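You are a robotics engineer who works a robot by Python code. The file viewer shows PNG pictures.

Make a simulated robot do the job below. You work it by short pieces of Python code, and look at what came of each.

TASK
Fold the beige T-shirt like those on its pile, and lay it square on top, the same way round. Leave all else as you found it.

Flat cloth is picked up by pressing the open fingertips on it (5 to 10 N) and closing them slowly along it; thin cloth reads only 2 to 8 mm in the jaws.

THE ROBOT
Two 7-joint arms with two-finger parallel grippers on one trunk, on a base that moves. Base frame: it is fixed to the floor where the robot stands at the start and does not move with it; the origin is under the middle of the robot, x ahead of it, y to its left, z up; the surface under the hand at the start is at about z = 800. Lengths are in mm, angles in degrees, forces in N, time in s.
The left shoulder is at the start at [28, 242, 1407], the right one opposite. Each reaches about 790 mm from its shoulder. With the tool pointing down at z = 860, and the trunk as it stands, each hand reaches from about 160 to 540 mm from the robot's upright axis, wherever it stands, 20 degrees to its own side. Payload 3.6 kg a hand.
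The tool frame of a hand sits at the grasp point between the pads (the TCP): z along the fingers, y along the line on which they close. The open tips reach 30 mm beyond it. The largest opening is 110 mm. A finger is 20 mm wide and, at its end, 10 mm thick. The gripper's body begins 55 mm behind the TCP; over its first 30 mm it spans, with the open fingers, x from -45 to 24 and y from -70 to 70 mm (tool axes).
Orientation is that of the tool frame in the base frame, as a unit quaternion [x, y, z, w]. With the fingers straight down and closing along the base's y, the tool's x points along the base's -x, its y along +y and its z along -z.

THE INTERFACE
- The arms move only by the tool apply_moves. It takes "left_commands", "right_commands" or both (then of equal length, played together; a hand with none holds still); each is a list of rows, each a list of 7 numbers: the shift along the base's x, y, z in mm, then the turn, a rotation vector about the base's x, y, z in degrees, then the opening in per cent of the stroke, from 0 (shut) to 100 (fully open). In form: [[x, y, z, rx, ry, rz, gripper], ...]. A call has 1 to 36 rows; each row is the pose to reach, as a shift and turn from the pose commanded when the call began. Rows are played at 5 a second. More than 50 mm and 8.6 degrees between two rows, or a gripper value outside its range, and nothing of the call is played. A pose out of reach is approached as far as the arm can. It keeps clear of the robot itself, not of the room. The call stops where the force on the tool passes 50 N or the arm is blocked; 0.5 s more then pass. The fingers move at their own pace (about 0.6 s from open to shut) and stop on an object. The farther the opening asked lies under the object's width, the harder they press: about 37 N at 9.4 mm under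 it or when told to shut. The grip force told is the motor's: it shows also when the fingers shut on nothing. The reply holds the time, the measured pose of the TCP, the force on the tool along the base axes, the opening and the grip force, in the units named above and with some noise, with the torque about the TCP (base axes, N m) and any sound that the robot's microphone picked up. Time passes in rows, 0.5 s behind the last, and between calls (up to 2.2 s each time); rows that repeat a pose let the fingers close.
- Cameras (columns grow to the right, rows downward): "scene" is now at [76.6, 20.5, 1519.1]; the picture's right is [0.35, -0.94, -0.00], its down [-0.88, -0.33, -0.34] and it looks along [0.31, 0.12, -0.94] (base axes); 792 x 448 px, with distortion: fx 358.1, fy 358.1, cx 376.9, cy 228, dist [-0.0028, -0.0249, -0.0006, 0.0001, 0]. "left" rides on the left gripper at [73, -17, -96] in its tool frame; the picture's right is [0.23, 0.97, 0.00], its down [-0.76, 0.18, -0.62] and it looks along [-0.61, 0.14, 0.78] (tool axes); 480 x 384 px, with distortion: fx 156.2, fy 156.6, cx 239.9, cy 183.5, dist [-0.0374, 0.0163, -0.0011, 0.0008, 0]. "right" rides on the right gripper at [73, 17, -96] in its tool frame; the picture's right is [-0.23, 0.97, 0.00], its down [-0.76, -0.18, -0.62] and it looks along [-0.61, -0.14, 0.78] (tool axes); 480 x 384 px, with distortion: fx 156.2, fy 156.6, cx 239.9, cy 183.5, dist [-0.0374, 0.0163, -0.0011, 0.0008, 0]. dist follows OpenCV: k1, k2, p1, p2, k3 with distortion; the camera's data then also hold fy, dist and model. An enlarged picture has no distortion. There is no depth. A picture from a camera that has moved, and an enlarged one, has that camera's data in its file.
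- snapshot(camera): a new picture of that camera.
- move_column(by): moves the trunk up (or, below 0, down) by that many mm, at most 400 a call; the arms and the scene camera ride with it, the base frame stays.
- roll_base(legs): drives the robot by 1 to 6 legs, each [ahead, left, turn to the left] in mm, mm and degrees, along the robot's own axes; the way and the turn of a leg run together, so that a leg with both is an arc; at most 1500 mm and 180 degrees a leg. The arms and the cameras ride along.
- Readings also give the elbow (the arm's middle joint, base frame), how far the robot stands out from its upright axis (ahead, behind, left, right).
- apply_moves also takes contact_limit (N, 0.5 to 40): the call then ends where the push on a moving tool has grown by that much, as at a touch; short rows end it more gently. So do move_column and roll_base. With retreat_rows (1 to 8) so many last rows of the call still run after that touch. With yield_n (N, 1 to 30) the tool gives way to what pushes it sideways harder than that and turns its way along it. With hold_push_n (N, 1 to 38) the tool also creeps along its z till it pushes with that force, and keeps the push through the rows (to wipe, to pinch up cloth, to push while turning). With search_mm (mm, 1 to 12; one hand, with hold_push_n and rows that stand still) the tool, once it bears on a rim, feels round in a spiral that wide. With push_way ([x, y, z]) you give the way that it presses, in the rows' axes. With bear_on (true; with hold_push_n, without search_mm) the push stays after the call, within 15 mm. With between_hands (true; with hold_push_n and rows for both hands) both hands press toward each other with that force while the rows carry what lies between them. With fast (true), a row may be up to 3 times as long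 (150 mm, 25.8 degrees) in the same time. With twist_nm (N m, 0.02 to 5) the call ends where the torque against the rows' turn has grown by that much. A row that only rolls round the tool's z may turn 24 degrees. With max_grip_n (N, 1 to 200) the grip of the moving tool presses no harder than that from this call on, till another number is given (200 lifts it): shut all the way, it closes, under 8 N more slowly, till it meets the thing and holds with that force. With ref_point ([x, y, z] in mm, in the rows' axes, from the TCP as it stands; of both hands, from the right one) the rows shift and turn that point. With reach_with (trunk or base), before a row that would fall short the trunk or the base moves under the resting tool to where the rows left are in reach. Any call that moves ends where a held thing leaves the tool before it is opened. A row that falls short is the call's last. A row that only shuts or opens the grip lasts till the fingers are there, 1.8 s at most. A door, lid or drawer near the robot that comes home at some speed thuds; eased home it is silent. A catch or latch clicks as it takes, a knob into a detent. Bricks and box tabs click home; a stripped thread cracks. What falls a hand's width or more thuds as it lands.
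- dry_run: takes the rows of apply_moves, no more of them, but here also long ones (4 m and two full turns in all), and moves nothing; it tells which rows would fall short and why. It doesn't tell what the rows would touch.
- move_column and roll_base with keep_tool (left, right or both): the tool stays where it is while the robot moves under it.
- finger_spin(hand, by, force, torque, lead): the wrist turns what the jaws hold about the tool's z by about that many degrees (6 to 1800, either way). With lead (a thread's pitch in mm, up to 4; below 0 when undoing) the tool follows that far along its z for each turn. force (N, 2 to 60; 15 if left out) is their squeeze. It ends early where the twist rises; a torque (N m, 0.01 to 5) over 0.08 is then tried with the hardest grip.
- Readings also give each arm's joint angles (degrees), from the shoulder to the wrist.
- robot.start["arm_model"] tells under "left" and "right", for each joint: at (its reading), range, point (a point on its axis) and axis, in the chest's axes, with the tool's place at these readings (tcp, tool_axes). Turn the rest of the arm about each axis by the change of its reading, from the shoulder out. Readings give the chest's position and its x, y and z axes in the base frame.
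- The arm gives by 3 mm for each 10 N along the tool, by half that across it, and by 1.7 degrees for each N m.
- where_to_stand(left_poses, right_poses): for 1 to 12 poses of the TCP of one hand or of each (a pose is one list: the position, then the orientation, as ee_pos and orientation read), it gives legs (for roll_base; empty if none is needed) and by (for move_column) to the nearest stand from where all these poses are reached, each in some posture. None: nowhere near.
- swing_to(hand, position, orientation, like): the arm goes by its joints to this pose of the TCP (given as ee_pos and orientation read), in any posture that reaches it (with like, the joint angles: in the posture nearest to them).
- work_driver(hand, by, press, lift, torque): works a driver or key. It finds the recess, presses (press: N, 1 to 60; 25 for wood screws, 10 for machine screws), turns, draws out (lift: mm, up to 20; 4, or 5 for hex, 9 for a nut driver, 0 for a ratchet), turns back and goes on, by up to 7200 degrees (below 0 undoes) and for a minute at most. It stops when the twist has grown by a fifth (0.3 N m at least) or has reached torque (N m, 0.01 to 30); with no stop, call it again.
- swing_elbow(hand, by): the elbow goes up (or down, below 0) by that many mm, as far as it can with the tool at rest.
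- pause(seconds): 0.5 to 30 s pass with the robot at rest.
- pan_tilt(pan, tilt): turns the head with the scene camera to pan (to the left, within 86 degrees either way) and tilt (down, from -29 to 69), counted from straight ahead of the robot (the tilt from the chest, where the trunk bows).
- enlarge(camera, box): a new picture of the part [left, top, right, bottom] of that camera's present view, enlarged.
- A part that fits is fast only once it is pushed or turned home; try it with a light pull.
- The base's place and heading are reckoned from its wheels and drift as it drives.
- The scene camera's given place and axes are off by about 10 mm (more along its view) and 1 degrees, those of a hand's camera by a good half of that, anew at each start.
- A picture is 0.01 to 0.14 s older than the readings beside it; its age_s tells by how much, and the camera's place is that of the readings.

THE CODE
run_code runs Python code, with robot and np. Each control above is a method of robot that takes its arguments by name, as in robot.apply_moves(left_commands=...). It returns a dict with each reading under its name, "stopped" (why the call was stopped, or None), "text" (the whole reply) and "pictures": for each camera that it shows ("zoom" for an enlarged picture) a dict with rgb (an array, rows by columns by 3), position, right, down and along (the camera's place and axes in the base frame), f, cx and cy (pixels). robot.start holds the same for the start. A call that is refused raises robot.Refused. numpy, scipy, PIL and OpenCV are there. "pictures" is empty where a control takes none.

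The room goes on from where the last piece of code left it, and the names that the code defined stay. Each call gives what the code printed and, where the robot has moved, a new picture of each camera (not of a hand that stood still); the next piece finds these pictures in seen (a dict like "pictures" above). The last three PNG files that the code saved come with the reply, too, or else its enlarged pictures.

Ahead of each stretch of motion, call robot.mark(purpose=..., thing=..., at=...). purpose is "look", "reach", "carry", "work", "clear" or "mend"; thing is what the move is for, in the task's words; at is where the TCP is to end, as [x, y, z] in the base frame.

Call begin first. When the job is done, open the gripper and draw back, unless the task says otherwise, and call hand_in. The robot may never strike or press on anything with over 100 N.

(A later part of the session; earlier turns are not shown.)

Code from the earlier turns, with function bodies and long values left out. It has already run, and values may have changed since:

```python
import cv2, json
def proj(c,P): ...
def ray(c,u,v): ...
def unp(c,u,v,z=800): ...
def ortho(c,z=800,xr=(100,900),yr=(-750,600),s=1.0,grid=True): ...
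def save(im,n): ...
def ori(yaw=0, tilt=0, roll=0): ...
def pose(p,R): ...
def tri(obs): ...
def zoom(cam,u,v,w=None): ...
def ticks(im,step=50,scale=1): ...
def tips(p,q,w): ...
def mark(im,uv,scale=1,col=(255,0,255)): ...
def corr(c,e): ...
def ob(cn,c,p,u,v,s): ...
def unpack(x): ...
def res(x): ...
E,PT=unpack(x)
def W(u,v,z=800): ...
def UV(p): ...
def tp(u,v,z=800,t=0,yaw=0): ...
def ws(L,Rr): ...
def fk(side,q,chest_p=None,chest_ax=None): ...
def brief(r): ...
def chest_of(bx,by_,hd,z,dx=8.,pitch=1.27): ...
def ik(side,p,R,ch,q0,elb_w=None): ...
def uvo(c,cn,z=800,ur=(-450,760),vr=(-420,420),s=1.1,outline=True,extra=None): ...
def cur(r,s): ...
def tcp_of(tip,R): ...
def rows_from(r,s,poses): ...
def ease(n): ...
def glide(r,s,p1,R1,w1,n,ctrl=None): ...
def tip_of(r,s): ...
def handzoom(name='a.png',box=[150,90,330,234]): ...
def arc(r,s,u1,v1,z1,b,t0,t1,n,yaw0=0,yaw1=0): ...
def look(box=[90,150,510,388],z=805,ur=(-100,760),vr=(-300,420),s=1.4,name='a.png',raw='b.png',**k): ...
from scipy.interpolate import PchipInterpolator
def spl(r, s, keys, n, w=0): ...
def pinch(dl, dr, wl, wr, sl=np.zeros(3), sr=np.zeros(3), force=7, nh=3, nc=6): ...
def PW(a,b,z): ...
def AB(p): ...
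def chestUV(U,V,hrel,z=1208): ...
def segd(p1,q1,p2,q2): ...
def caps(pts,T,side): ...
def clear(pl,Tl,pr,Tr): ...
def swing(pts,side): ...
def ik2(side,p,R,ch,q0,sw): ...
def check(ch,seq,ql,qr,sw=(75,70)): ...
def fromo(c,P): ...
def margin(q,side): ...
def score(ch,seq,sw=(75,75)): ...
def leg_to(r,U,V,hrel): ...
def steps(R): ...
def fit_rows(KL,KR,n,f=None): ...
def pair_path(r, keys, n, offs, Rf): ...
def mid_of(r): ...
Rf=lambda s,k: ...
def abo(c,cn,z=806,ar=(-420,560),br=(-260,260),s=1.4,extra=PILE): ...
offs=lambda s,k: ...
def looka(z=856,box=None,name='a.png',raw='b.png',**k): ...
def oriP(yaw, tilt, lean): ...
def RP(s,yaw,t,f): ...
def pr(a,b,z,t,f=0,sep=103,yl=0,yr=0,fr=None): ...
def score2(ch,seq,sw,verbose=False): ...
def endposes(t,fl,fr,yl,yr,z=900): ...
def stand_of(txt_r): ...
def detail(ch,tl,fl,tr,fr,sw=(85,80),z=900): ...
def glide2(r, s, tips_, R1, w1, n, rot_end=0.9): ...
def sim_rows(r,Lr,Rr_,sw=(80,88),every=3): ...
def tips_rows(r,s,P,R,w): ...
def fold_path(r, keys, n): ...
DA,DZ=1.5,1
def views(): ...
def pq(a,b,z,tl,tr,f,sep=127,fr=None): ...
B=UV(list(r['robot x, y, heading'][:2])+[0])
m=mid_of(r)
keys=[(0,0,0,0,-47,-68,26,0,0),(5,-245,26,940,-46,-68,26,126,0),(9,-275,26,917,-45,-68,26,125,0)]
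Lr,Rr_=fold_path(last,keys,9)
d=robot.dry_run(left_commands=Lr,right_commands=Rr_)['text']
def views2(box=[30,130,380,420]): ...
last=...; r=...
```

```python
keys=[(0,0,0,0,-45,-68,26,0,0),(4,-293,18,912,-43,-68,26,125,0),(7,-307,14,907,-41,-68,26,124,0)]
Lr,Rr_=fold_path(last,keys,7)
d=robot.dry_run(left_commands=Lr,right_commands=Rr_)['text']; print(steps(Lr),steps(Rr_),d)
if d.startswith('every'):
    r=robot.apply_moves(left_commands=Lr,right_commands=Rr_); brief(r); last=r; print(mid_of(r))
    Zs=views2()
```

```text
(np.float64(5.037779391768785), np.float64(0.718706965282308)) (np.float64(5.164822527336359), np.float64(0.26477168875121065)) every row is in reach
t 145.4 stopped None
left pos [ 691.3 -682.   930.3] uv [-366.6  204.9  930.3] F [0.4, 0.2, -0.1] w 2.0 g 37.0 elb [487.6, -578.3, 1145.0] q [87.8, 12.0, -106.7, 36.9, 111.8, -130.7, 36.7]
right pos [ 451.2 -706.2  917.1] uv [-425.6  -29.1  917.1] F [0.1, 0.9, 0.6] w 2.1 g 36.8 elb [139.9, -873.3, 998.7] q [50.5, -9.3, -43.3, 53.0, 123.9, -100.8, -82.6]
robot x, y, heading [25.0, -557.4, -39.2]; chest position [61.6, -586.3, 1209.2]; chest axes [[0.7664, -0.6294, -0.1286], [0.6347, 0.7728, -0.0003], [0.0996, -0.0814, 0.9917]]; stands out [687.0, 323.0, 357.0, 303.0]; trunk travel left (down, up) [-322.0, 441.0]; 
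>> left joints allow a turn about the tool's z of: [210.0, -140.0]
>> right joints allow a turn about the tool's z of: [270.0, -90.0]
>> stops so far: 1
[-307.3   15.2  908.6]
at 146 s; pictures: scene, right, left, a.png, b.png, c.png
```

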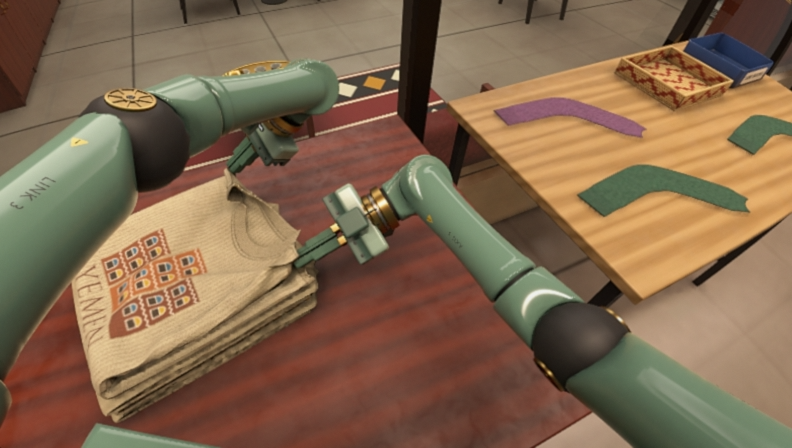

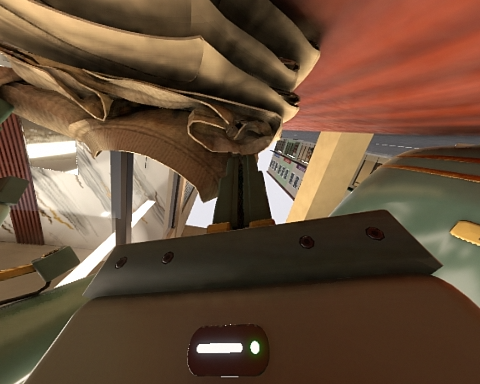

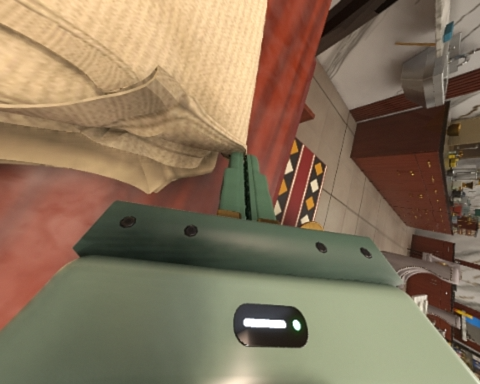

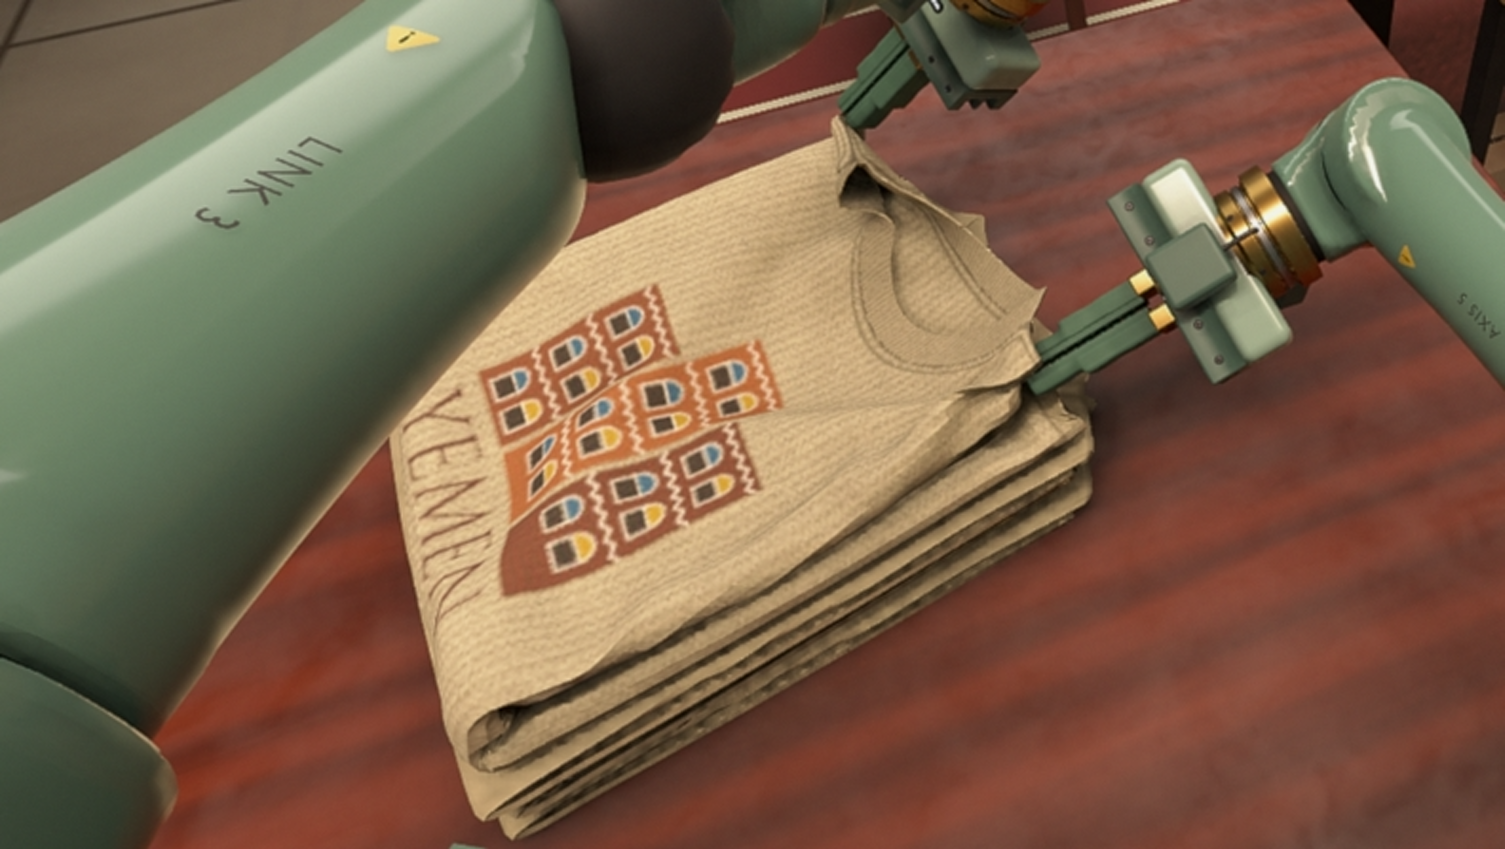

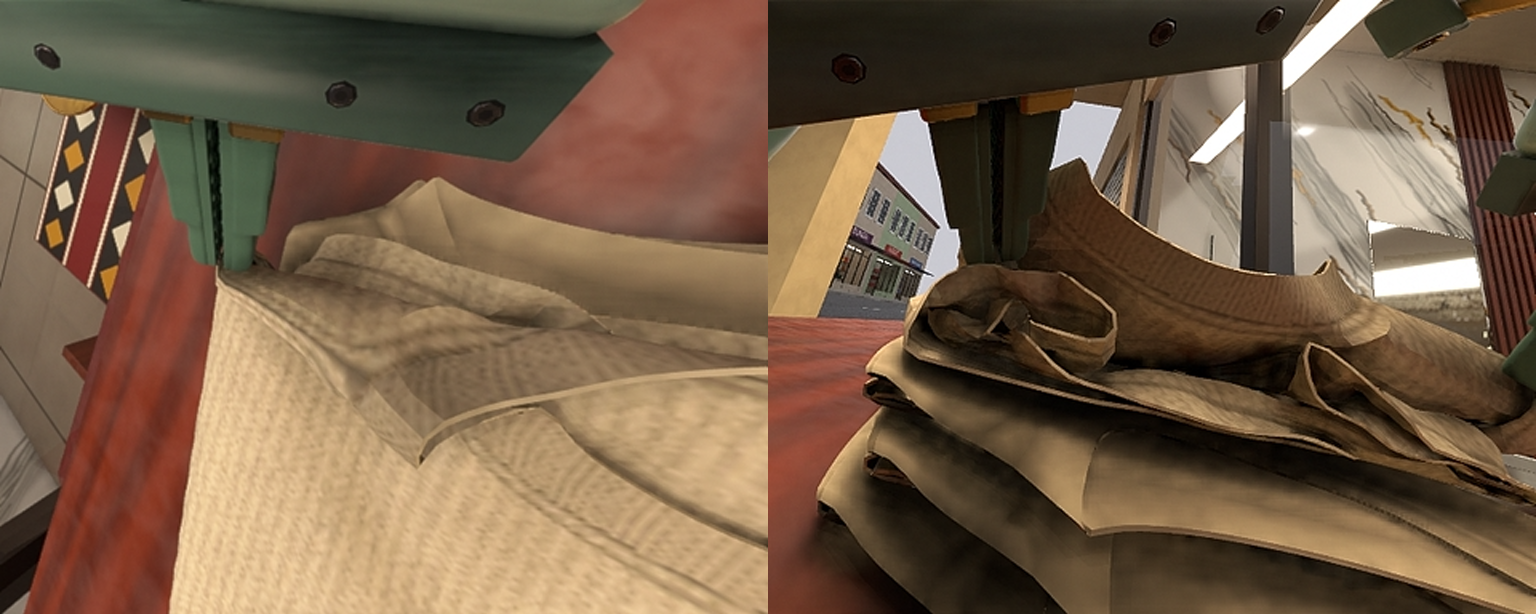

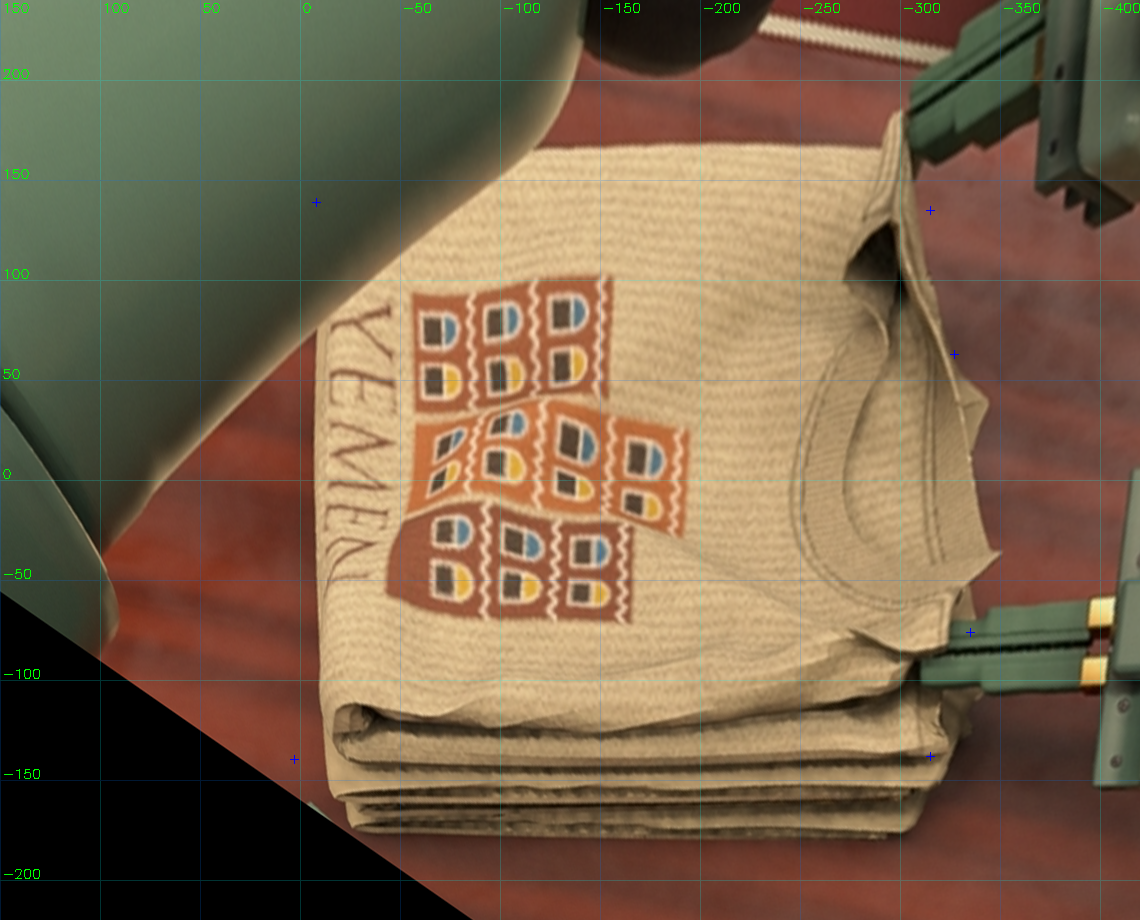

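```python
brief(last)
views2([250,60,650,400])
```

```text
t 145.4 stopped None
left pos [ 691.3 -682.   930.3] uv [-366.6  204.9  930.3] F [0.4, 0.2, -0.1] w 2.0 g 37.0 elb [487.6, -578.3, 1145.0] q [87.8, 12.0, -106.7, 36.9, 111.8, -130.7, 36.7]
right pos [ 451.2 -706.2  917.1] uv [-425.6  -29.1  917.1] F [0.1, 0.9, 0.6] w 2.1 g 36.8 elb [139.9, -873.3, 998.7] q [50.5, -9.3, -43.3, 53.0, 123.9, -100.8, -82.6]
robot x, y, heading [25.0, -557.4, -39.2]; chest position [61.6, -586.3, 1209.2]; chest axes [[0.7664, -0.6294, -0.1286], [0.6347, 0.7728, -0.0003], [0.0996, -0.0814, 0.9917]]; stands out [687.0, 323.0, 357.0, 303.0]; trunk travel left (down, up) [-322.0, 441.0]; 
>> left joints allow a turn about the tool's z of: [210.0, -140.0]
>> right joints allow a turn about the tool's z of: [270.0, -90.0]
>> stops so far: 1
at 146 s; pictures: a.png, b.png, c.png
```

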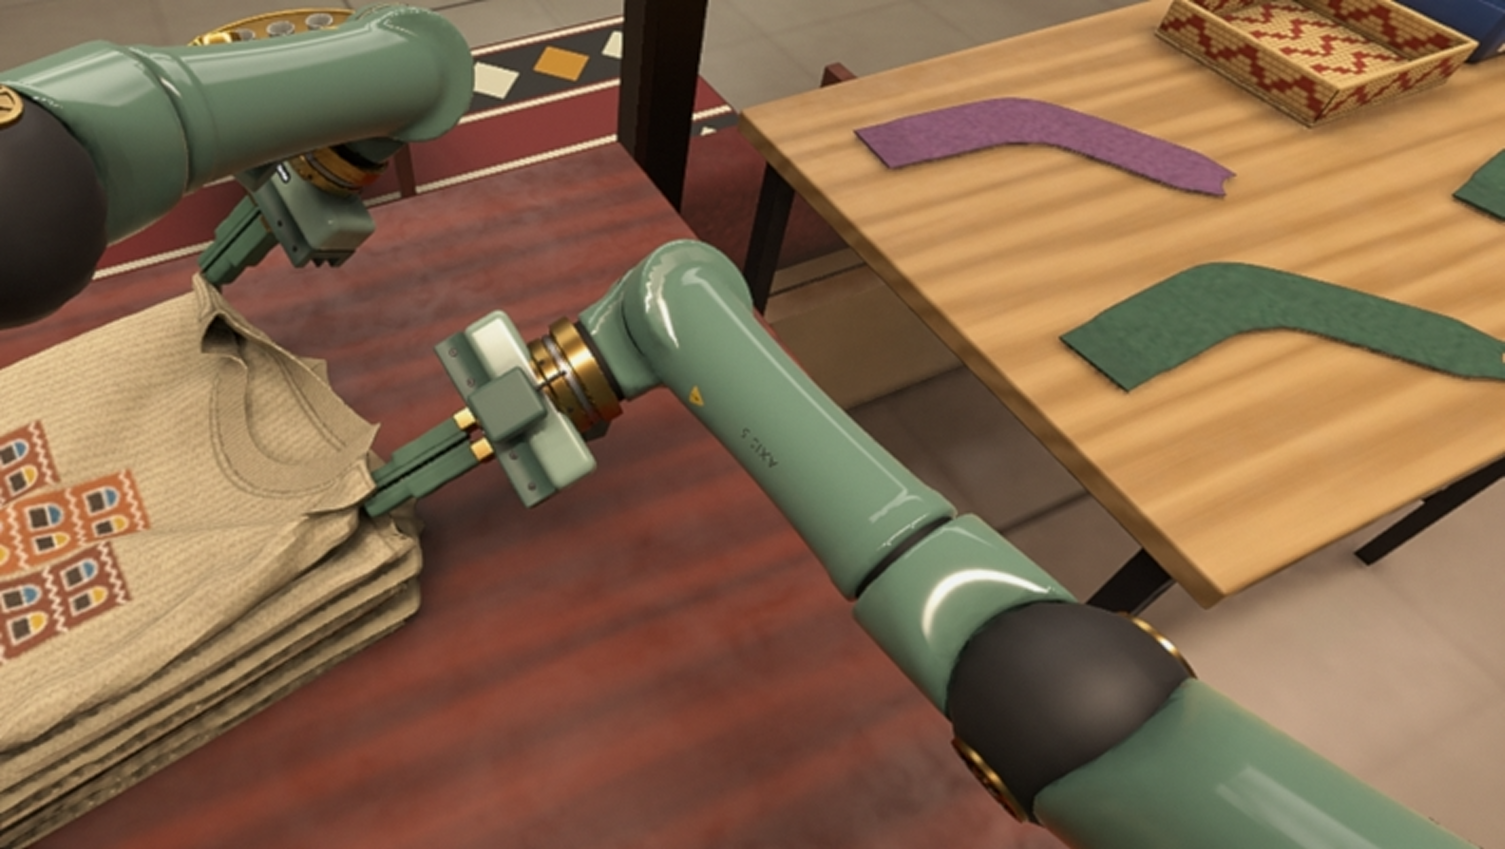

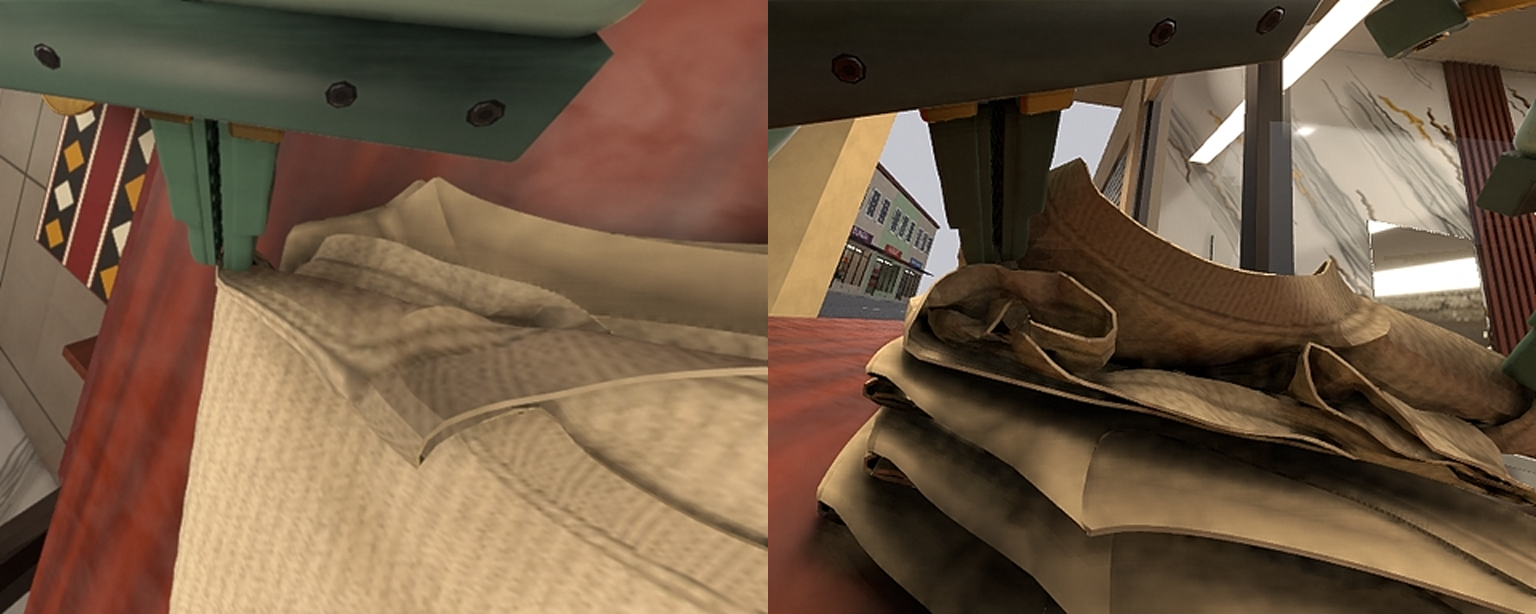

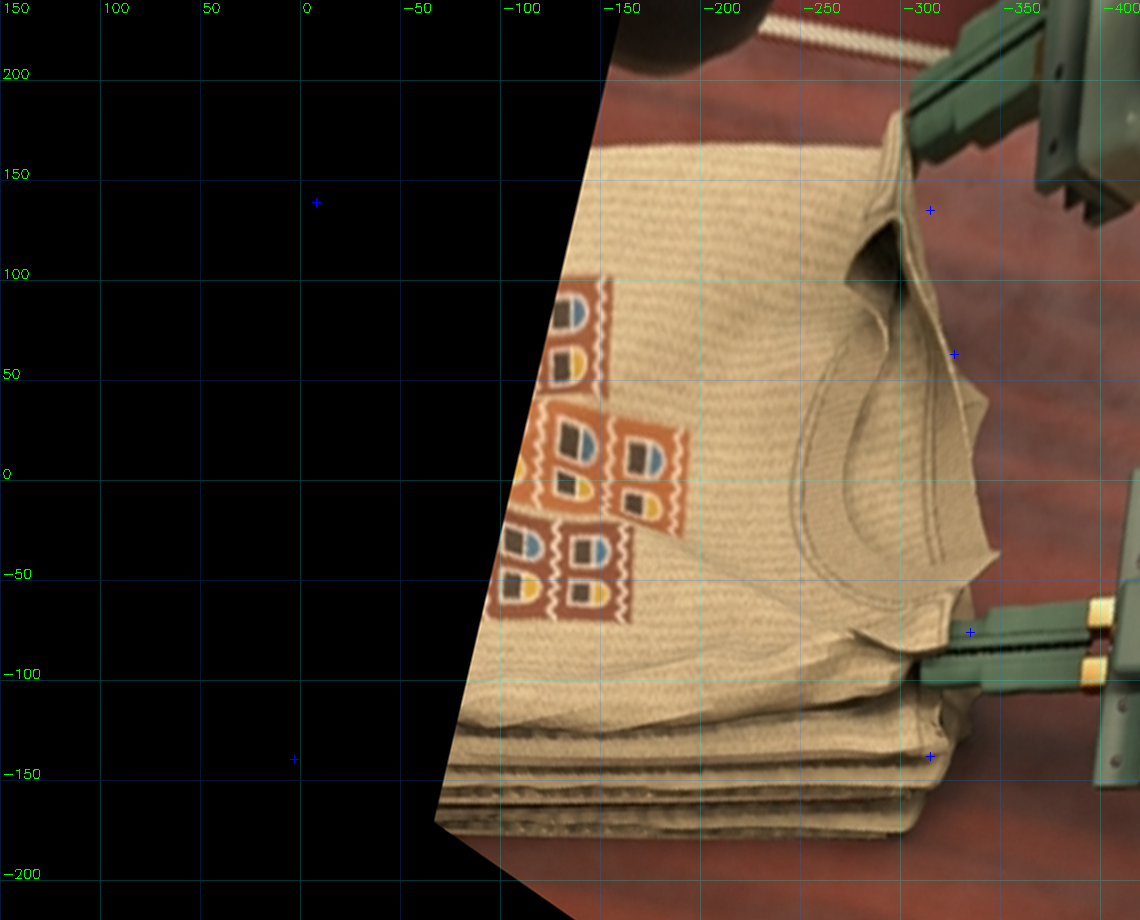

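```python
print(DA,DZ, AB(tip_of(last,'left')), AB(tip_of(last,'right')))
def dr(s,P,R,w=0):
    rows=rows_from(last,s,[(tcp_of(PW(*P),R),R,w)])
    t=robot.dry_run(**{s+'_commands':rows})['text']
    return t.replace('\n',' | ')[:260]
for tilt in(-50,-60,-70,-80):
    for lean in(26,38,50):
        print(tilt,lean,dr('left',(-310,135,897),RP('left',0,tilt,lean)))
```

```text
1.5 1 [-305.9  138.2  910. ] [-308.6 -107.7  907.1]
-50 26 left hand would fall short: row 1 (row 1: the arm is stretched; short by 10.0 mm and 5.0 degrees; the last pose is in reach with the trunk moved by -150.0 mm; with reach_with the robot looks for a place from which the rows are in reach)
-50 38 left hand would fall short: row 1 (row 1: the arm is stretched; short by 7.0 mm and 4.0 degrees; the last pose is in reach with the trunk moved by -100.0 mm; with reach_with the robot looks for a place from which the rows are in reach)
-50 50 every row is in reach
-60 26 left hand would fall short: row 1 (row 1: the arm is stretched; short by 18.0 mm and 14.0 degrees; the last pose is in reach with the trunk moved by -200.0 mm; with reach_with the robot looks for a place from which the rows are in reach)
-60 38 left hand would fall short: row 1 (row 1: the arm is stretched; short by 18.0 mm and 15.0 degrees; the last pose is in reach with the trunk moved by -150.0 mm; with reach_with the robot looks for a place from which the rows are in reach)
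-60 50 left hand would fall short: row 1 (row 1: the arm is stretched; short by 18.0 mm and 20.0 degrees; the last pose is in reach with the trunk moved by -150.0 mm; with reach_with the robot looks for a place from which the rows are in reach)
-70 26 left hand would fall short: row 1 (row 1: the arm is stretched; short by 24.0 mm and 25.0 degrees; the last pose is in reach with the trunk moved by -250.0 mm; with reach_with the robot looks for a place from which the rows are in reach)
-70 38 left hand would fall short: row 1 (row 1: the arm is stretched; short by 24.0 mm and 25.0 degrees; the last pose is in reach with the trunk moved by -200.0 mm; with reach_with the robot looks for a place from which the rows are in reach)
-70 50 left hand would fall short: row 1 (row 1: the arm is stretched; short by 25.0 mm and 29.0 degrees; the last pose is in reach with the trunk moved by -200.0 mm; with reach_with the robot looks for a place from which the rows are in reach)
-80 26 left hand would fall short: row 1 (row 1: the arm is stretched; short by 29.0 mm and 34.0 degrees; the last pose is in reach with the trunk moved by -250.0 mm; with reach_with the robot looks for a place from which the rows are in reach)
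-80 38 left hand would fall short: row 1 (row 1: the arm is stretched; short by 29.0 mm and 35.0 degrees; the last pose is in reach with the trunk moved by -250.0 mm; with reach_with the robot looks for a place from which the rows are in reach)
-80 50 left hand would fall short: row 1 (row 1: the arm is stretched; short by 30.0 mm and 39.0 degrees; the last pose is in reach with the trunk moved by -250.0 mm; with reach_with the robot looks for a place from which the rows are in reach)
at 146 s; pictures: scene
```

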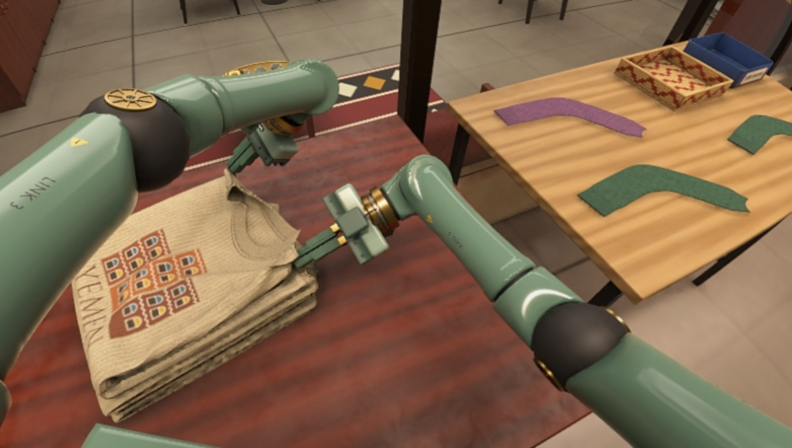

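```python
def path1(r,s,keys,n):
    # keys: (time,a,b,z,yaw,tilt,lean,opening); the first key's place is the present one
    K=np.array(keys,float); K[0,1:4]=AB(tip_of(r,s)); f=PchipInterpolator(K[:,0],K[:,1:]); out=[]
    for t in np.linspace(K[0,0],K[-1,0],n+1)[1:]:
        k=f(t); R=RP(s,k[3],k[4],k[5]); out.append((tcp_of(PW(*k[:3]),R),R,k[6]))
    return rows_from(r,s,out)
KL=[(0,0,0,0,0,-41,26,0),(2,-310,133,903,0,-41,29,0),(3,-310,133,903,0,-41,29,34),(5,-311,133,904,0,-40,29,34),(8,-332,136,936,0,-31,27,40),(13,-345,135,1030,0,-15,20,50)]
KR=[(0,0,0,0,0,-68,26,0),(2,-312,-113,902,0,-71,26,0),(3,-312,-113,902,0,-71,26,34),(5,-313,-113,903,0,-71,26,34),(8,-352,-118,925,0,-62,24,40),(13,-385,-125,1010,0,-35,18,50)]
Lr=path1(last,'left',KL,13); Rr_=path1(last,'right',KR,13)
print(steps(Lr),steps(Rr_))
d=robot.dry_run(left_commands=Lr,right_commands=Rr_); print(d['text'])
if 'fall short' not in d['text']:
    robot.mark(purpose='clear',thing='beige T-shirt',at=[float(x) for x in cur(last,'right')[0]+np.array(Rr_[-1][:3])])
    last=robot.apply_moves(left_commands=Lr,right_commands=Rr_); brief(last)
    views2([40,120,400,430])
```

```text
(np.float64(23.731279007109336), np.float64(3.746000682597774)) (np.float64(24.28555347845164), np.float64(6.78254829488733))
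every row is in reach
t 149.3 stopped None
left pos [ 690.7 -708.8 1056.6] uv [-393.2  208.2 1056.6] F [-0.4, 0.2, 0.7] w 49.9 g 0.0 elb [531.9, -490.3, 1229.4] q [102.4, 30.2, -94.9, 67.2, 116.6, -125.6, 33.7]
right pos [ 434.5 -771.7 1032.5] uv [-492.9  -36.1 1032.5] F [-0.4, -0.1, -0.1] w 50.1 g 0.1 elb [139.3, -966.8, 1076.6] q [69.0, 5.3, -55.1, 85.6, 114.9, -104.4, -36.8]
robot x, y, heading [25.0, -557.4, -39.2]; chest position [61.6, -586.6, 1209.1]; chest axes [[0.7664, -0.6294, -0.1288], [0.6347, 0.7728, 0.0], [0.0996, -0.0817, 0.9917]]; stands out [664.0, 323.0, 442.0, 316.0]; trunk travel left (down, up) [-322.0, 441.0]; 
>> left joints allow a turn about the tool's z of: [220.0, -150.0]
>> right joints allow a turn about the tool's z of: [250.0, -160.0]
>> stops so far: 1
at 149 s; pictures: scene, right, left, a.png, b.png, c.png
```

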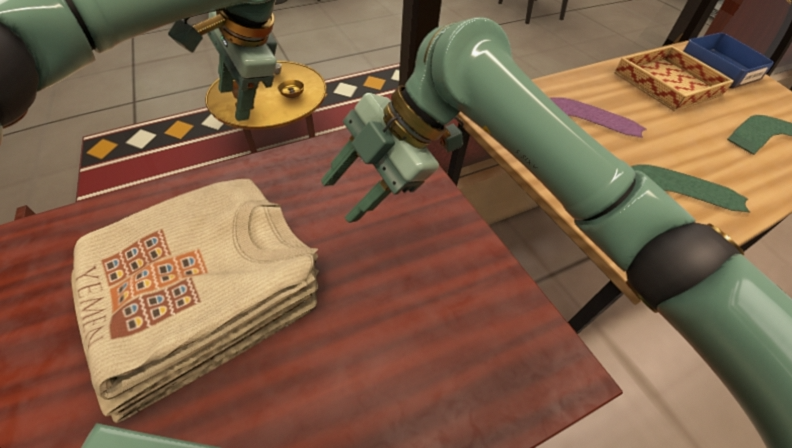

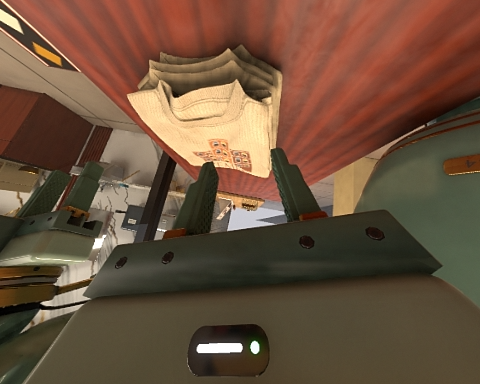

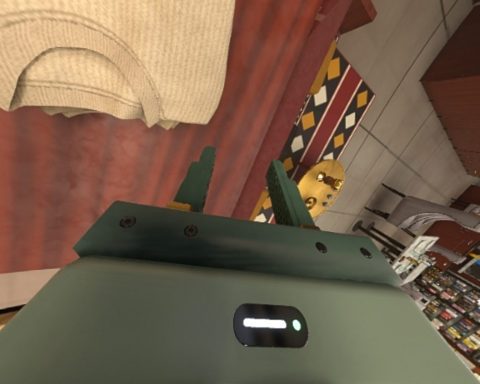

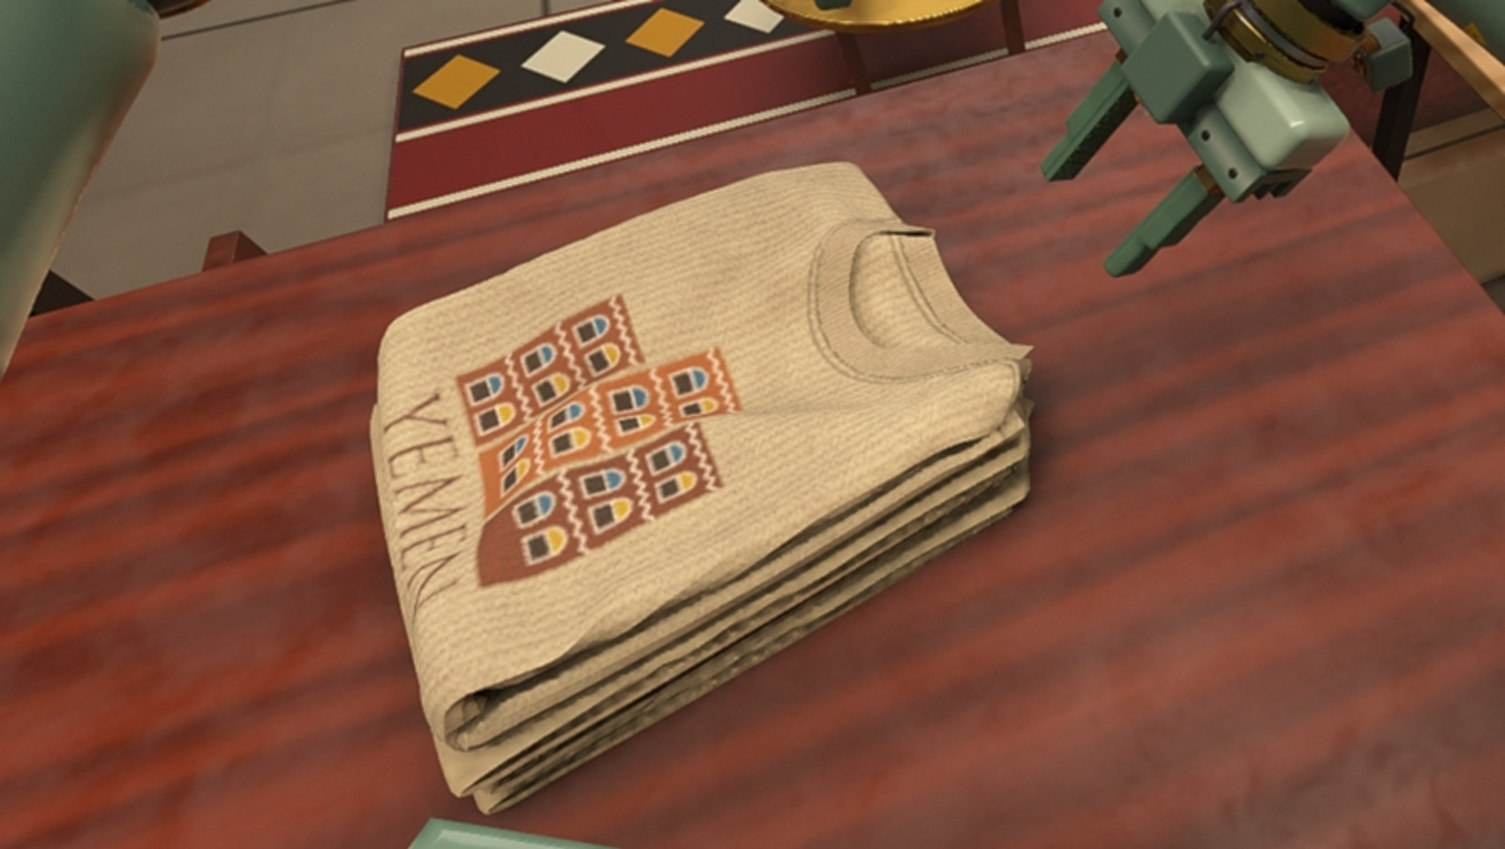

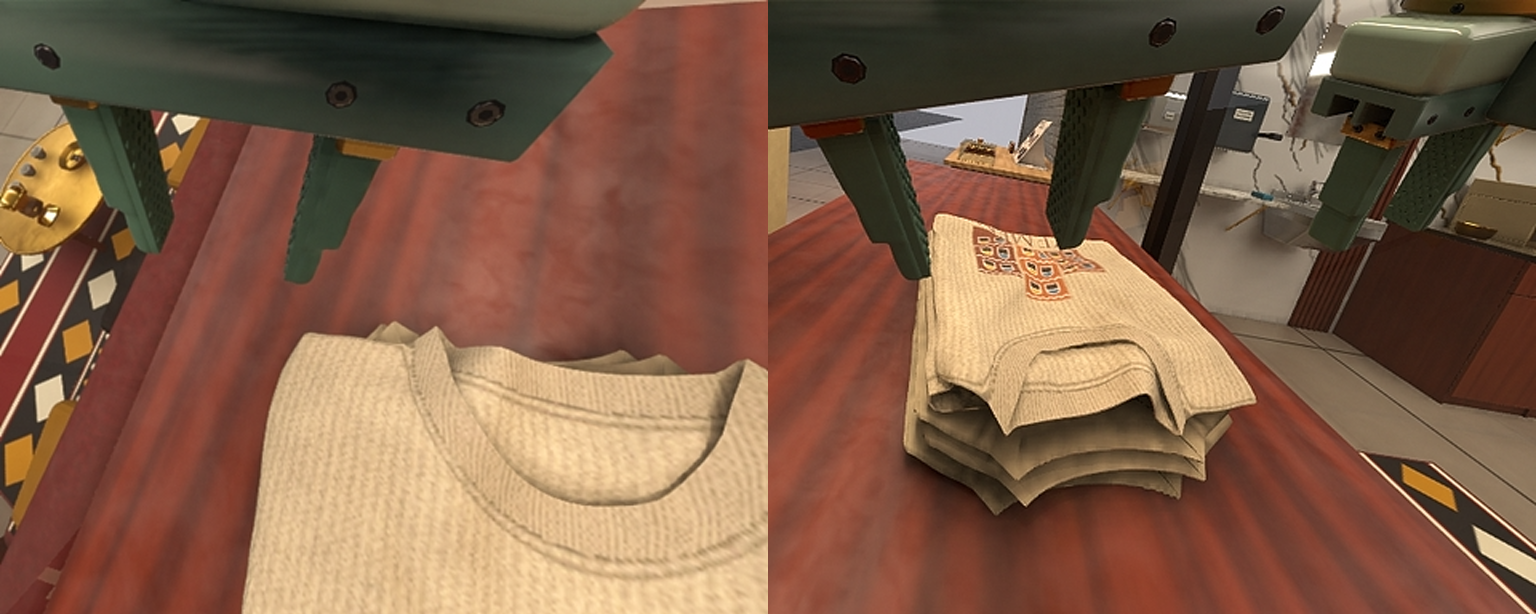

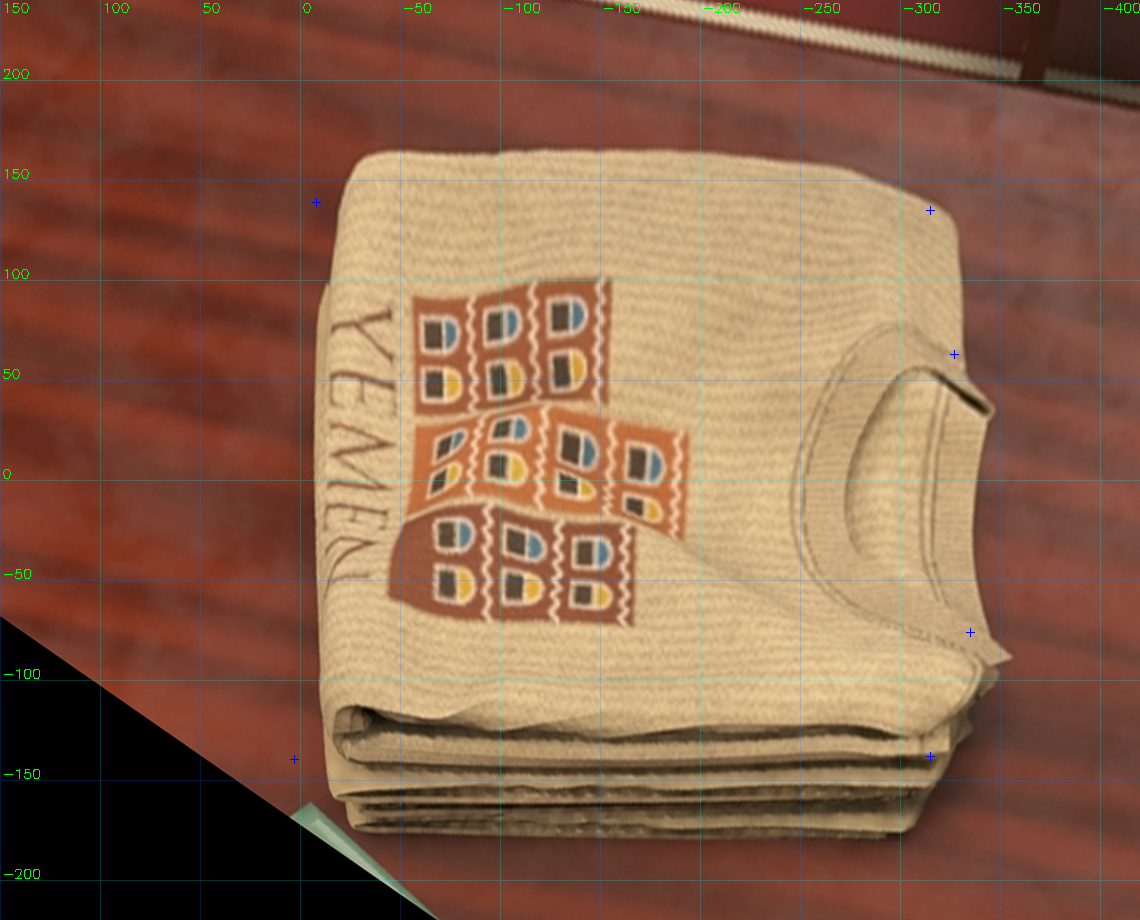

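```python
Zr=robot.enlarge(camera='right',box=[110,25,310,185])['pictures']['zoom']
save(cv2.resize(Zr['rgb'][::-1,::-1],None,fx=2.6,fy=2.6,interpolation=cv2.INTER_CUBIC),'a.png')
Zs=robot.enlarge(camera='scene',box=[60,160,340,430])['pictures']['zoom']
print(Zr['rgb'].shape,Zs['rgb'].shape)
save(cv2.resize(Zs['rgb'],None,fx=2.2,fy=2.2,interpolation=cv2.INTER_CUBIC),'b.png')
Zl=robot.enlarge(camera='left',box=[0,0,260,208])['pictures']['zoom']
save(cv2.resize(Zl['rgb'][::-1,::-1],None,fx=2.2,fy=2.2,interpolation=cv2.INTER_CUBIC),'c.png')
print(AB(Zr['position']),AB(Zs['position']),AB(Zl['position']))
```

```text
(384, 480, 3) (447, 792, 3)
[-515.6 -160.6 1062.9] [-260.1 -407.3 1342.8] [-308.9   73.3 1154.7]
at 149 s; pictures: a.png, b.png, c.png
```

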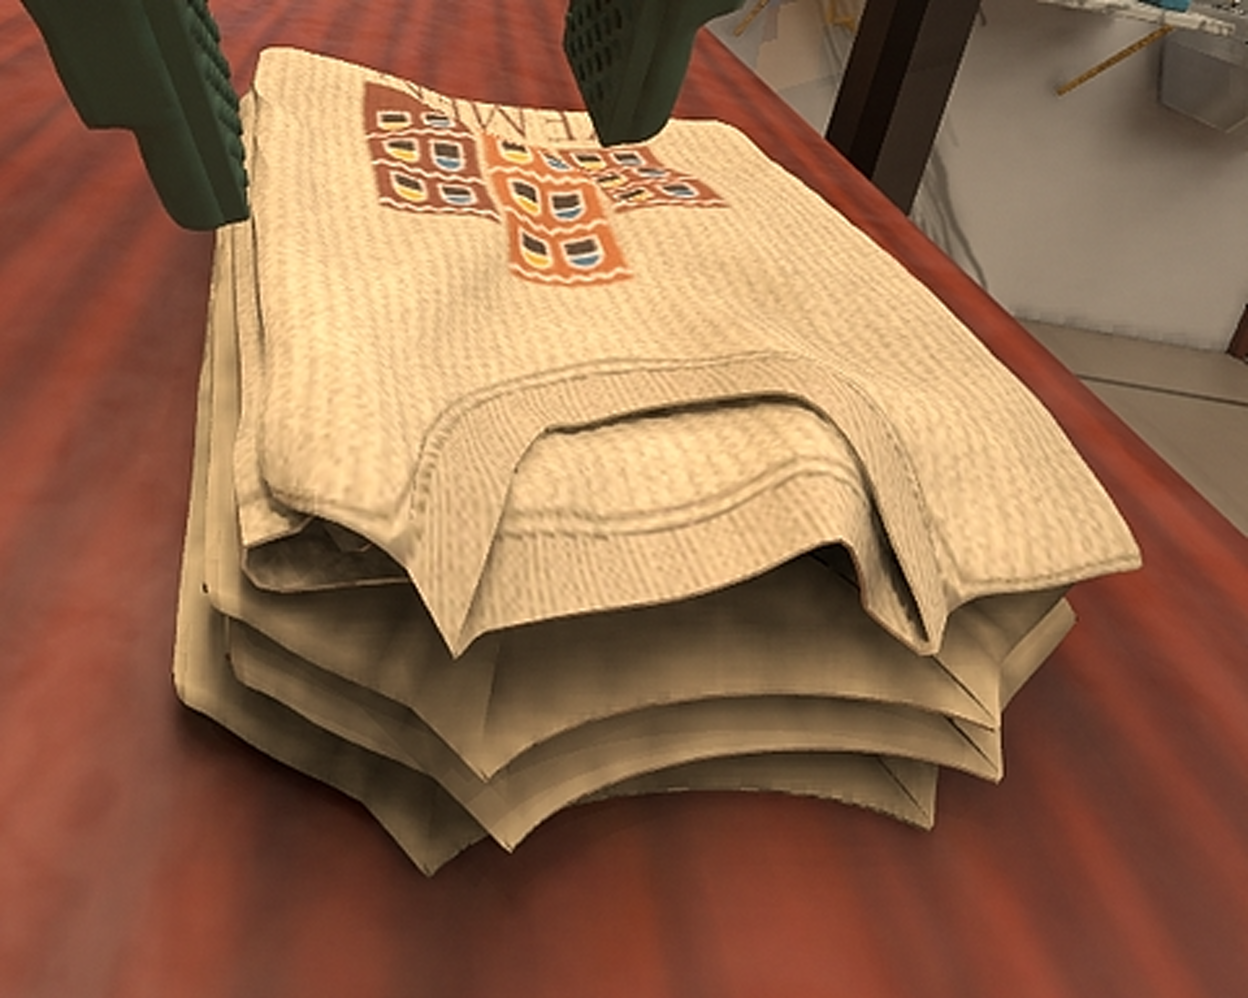

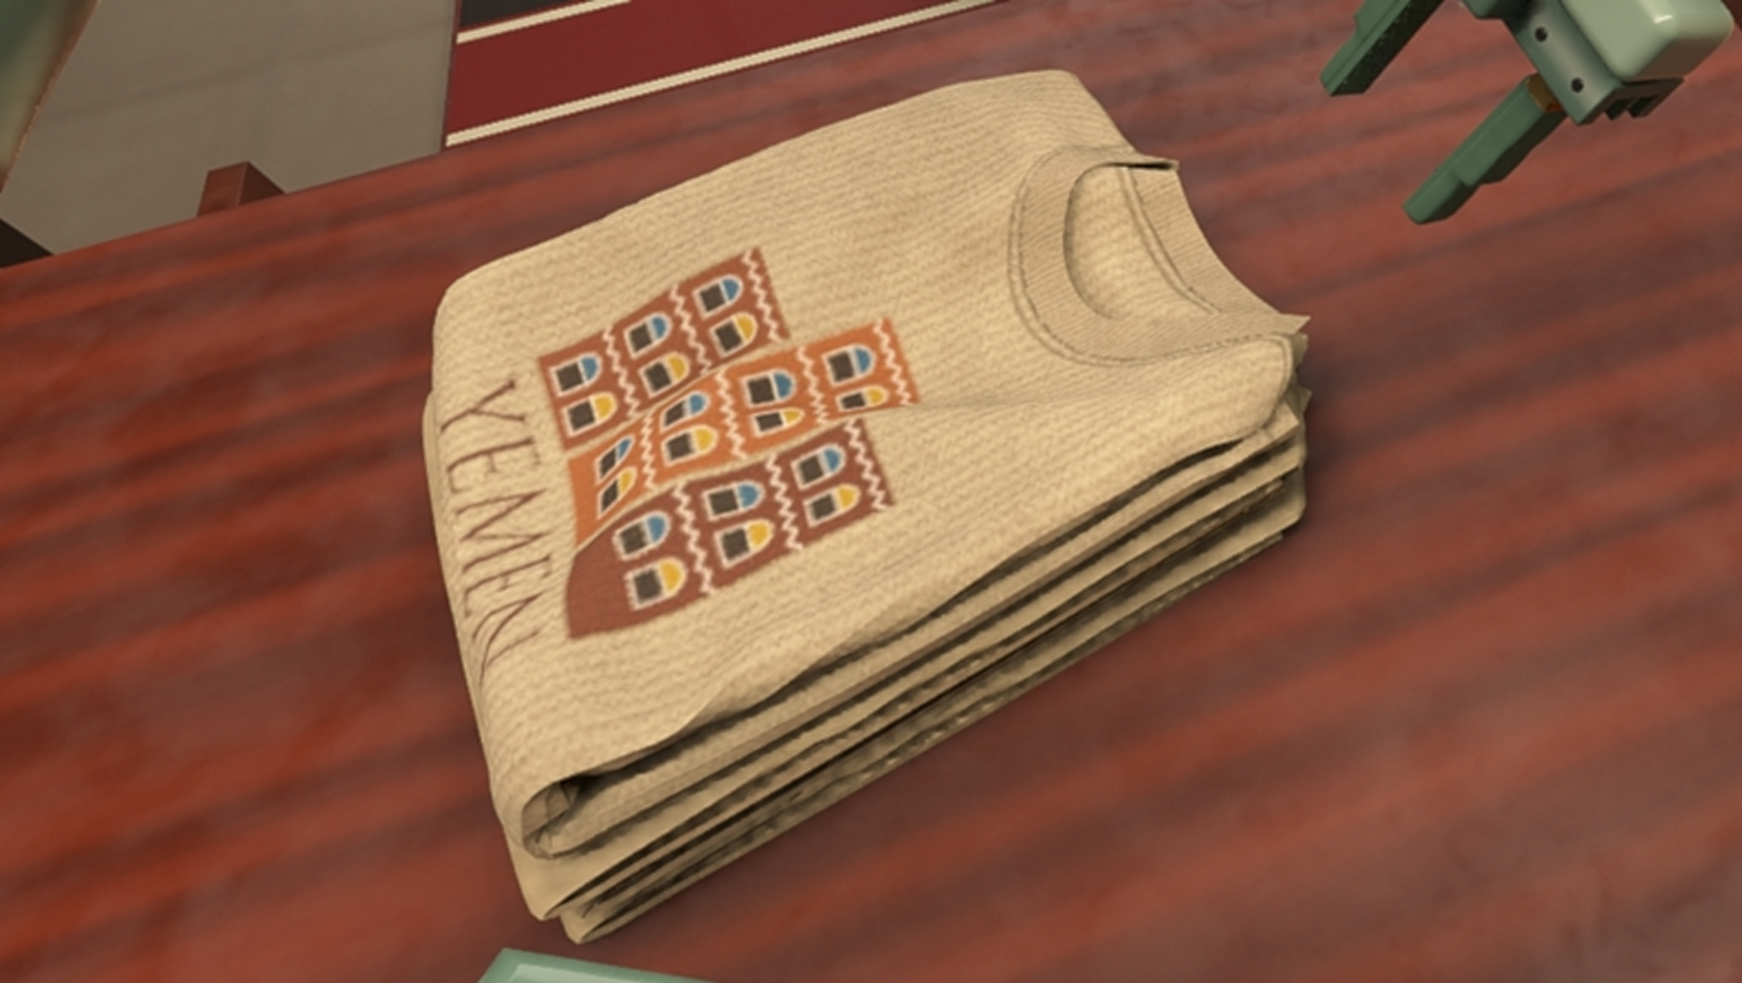

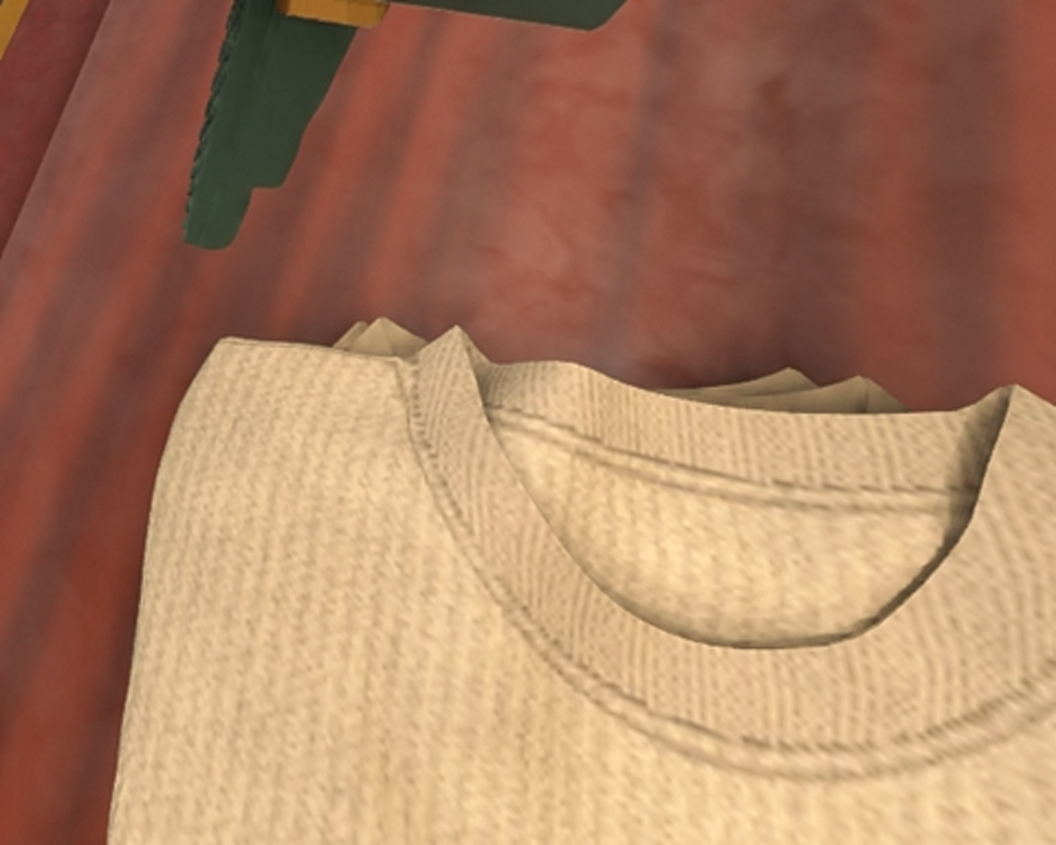

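```python
cR,cS,cL=corr(Zr,E['right']),corr(Zs,E['scene']),corr(Zl,E['left'])
def oR(x,y): return (cR,479-((x+.5)/2.6-.5),383-((y+.5)/2.6-.5))
def oS(x,y): return (cS,(x+.5)/2.2-.5,(y+.5)/2.2-.5)
def oL(x,y): return (cL,479-((x+.5)/2.2-.5),383-((y+.5)/2.2-.5))
pts={'far collar':[oR(932,652),oS(1178,160),oL(457,326)],'near collar':[oR(457,657),oS(1309,316),oL(1015,385)],
'far shoulder':[oR(1140,567),oS(1072,74),oL(222,338)],'near shoulder':[oR(272,492),oS(1262,425)],
'pile near collar':[oR(487,781),oS(1308,334),oL(860,377)],'pile far collar':[oR(998,729),oL(380,317)],
'print top near':[oR(510,275),oS(920,403)],'print top far':[oR(635,280),oS(888,318)],
'print near tower':[oR(380,207),oS(893,505)],'print far tower':[oR(728,206),oS(757,247)],'print base near':[oR(364,82),oS(568,637)],
'near fold corner':[oR(262,50),oS(530,800)],'far fold corner':[oR(725,122),oS(450,285)],
'pile near shoulder':[oR(205,590),oS(1300,437)]}
for k,o in pts.items():
    p,e=tri(o); print(k,AB(p),e)
```

```text
far collar [-348.6   48.1  862.1] [1.6, 2.1, 1.5]
near collar [-354.7  -86.1  872.7] [0.7, 1.6, 1.2]
far shoulder [-327.7  136.2  867.5] [1.1, 2.0, 1.4]
near shoulder [-310.2 -126.8  875.9] [0.9, 0.9]
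pile near collar [-356.4  -71.5  837.4] [1.2, 2.4, 1.9]
pile far collar [-349.7   76.5  836.9] [0.5, 0.5]
print top near [-191.2  -29.1  873.3] [0.4, 0.4]
print top far [-194.5   22.2  876.5] [0.7, 0.7]
print near tower [-167.5  -80.6  886.1] [0.5, 0.5]
print far tower [-159.5   77.6  896.6] [0.2, 0.2]
print base near [-53.5 -75.  898.7] [0.3, 0.3]
near fold corner [ -32.3 -128.8  901.3] [1.8, 1.8]
far fold corner [-37.5 140.9 892.5] [1.2, 1.2]
pile near shoulder [-324.1 -138.   862.8] [2.8, 2.8]
at 149 s; pictures: none, as the robot has not moved
```

Request:
hand_in()

```text
Handed in.
```

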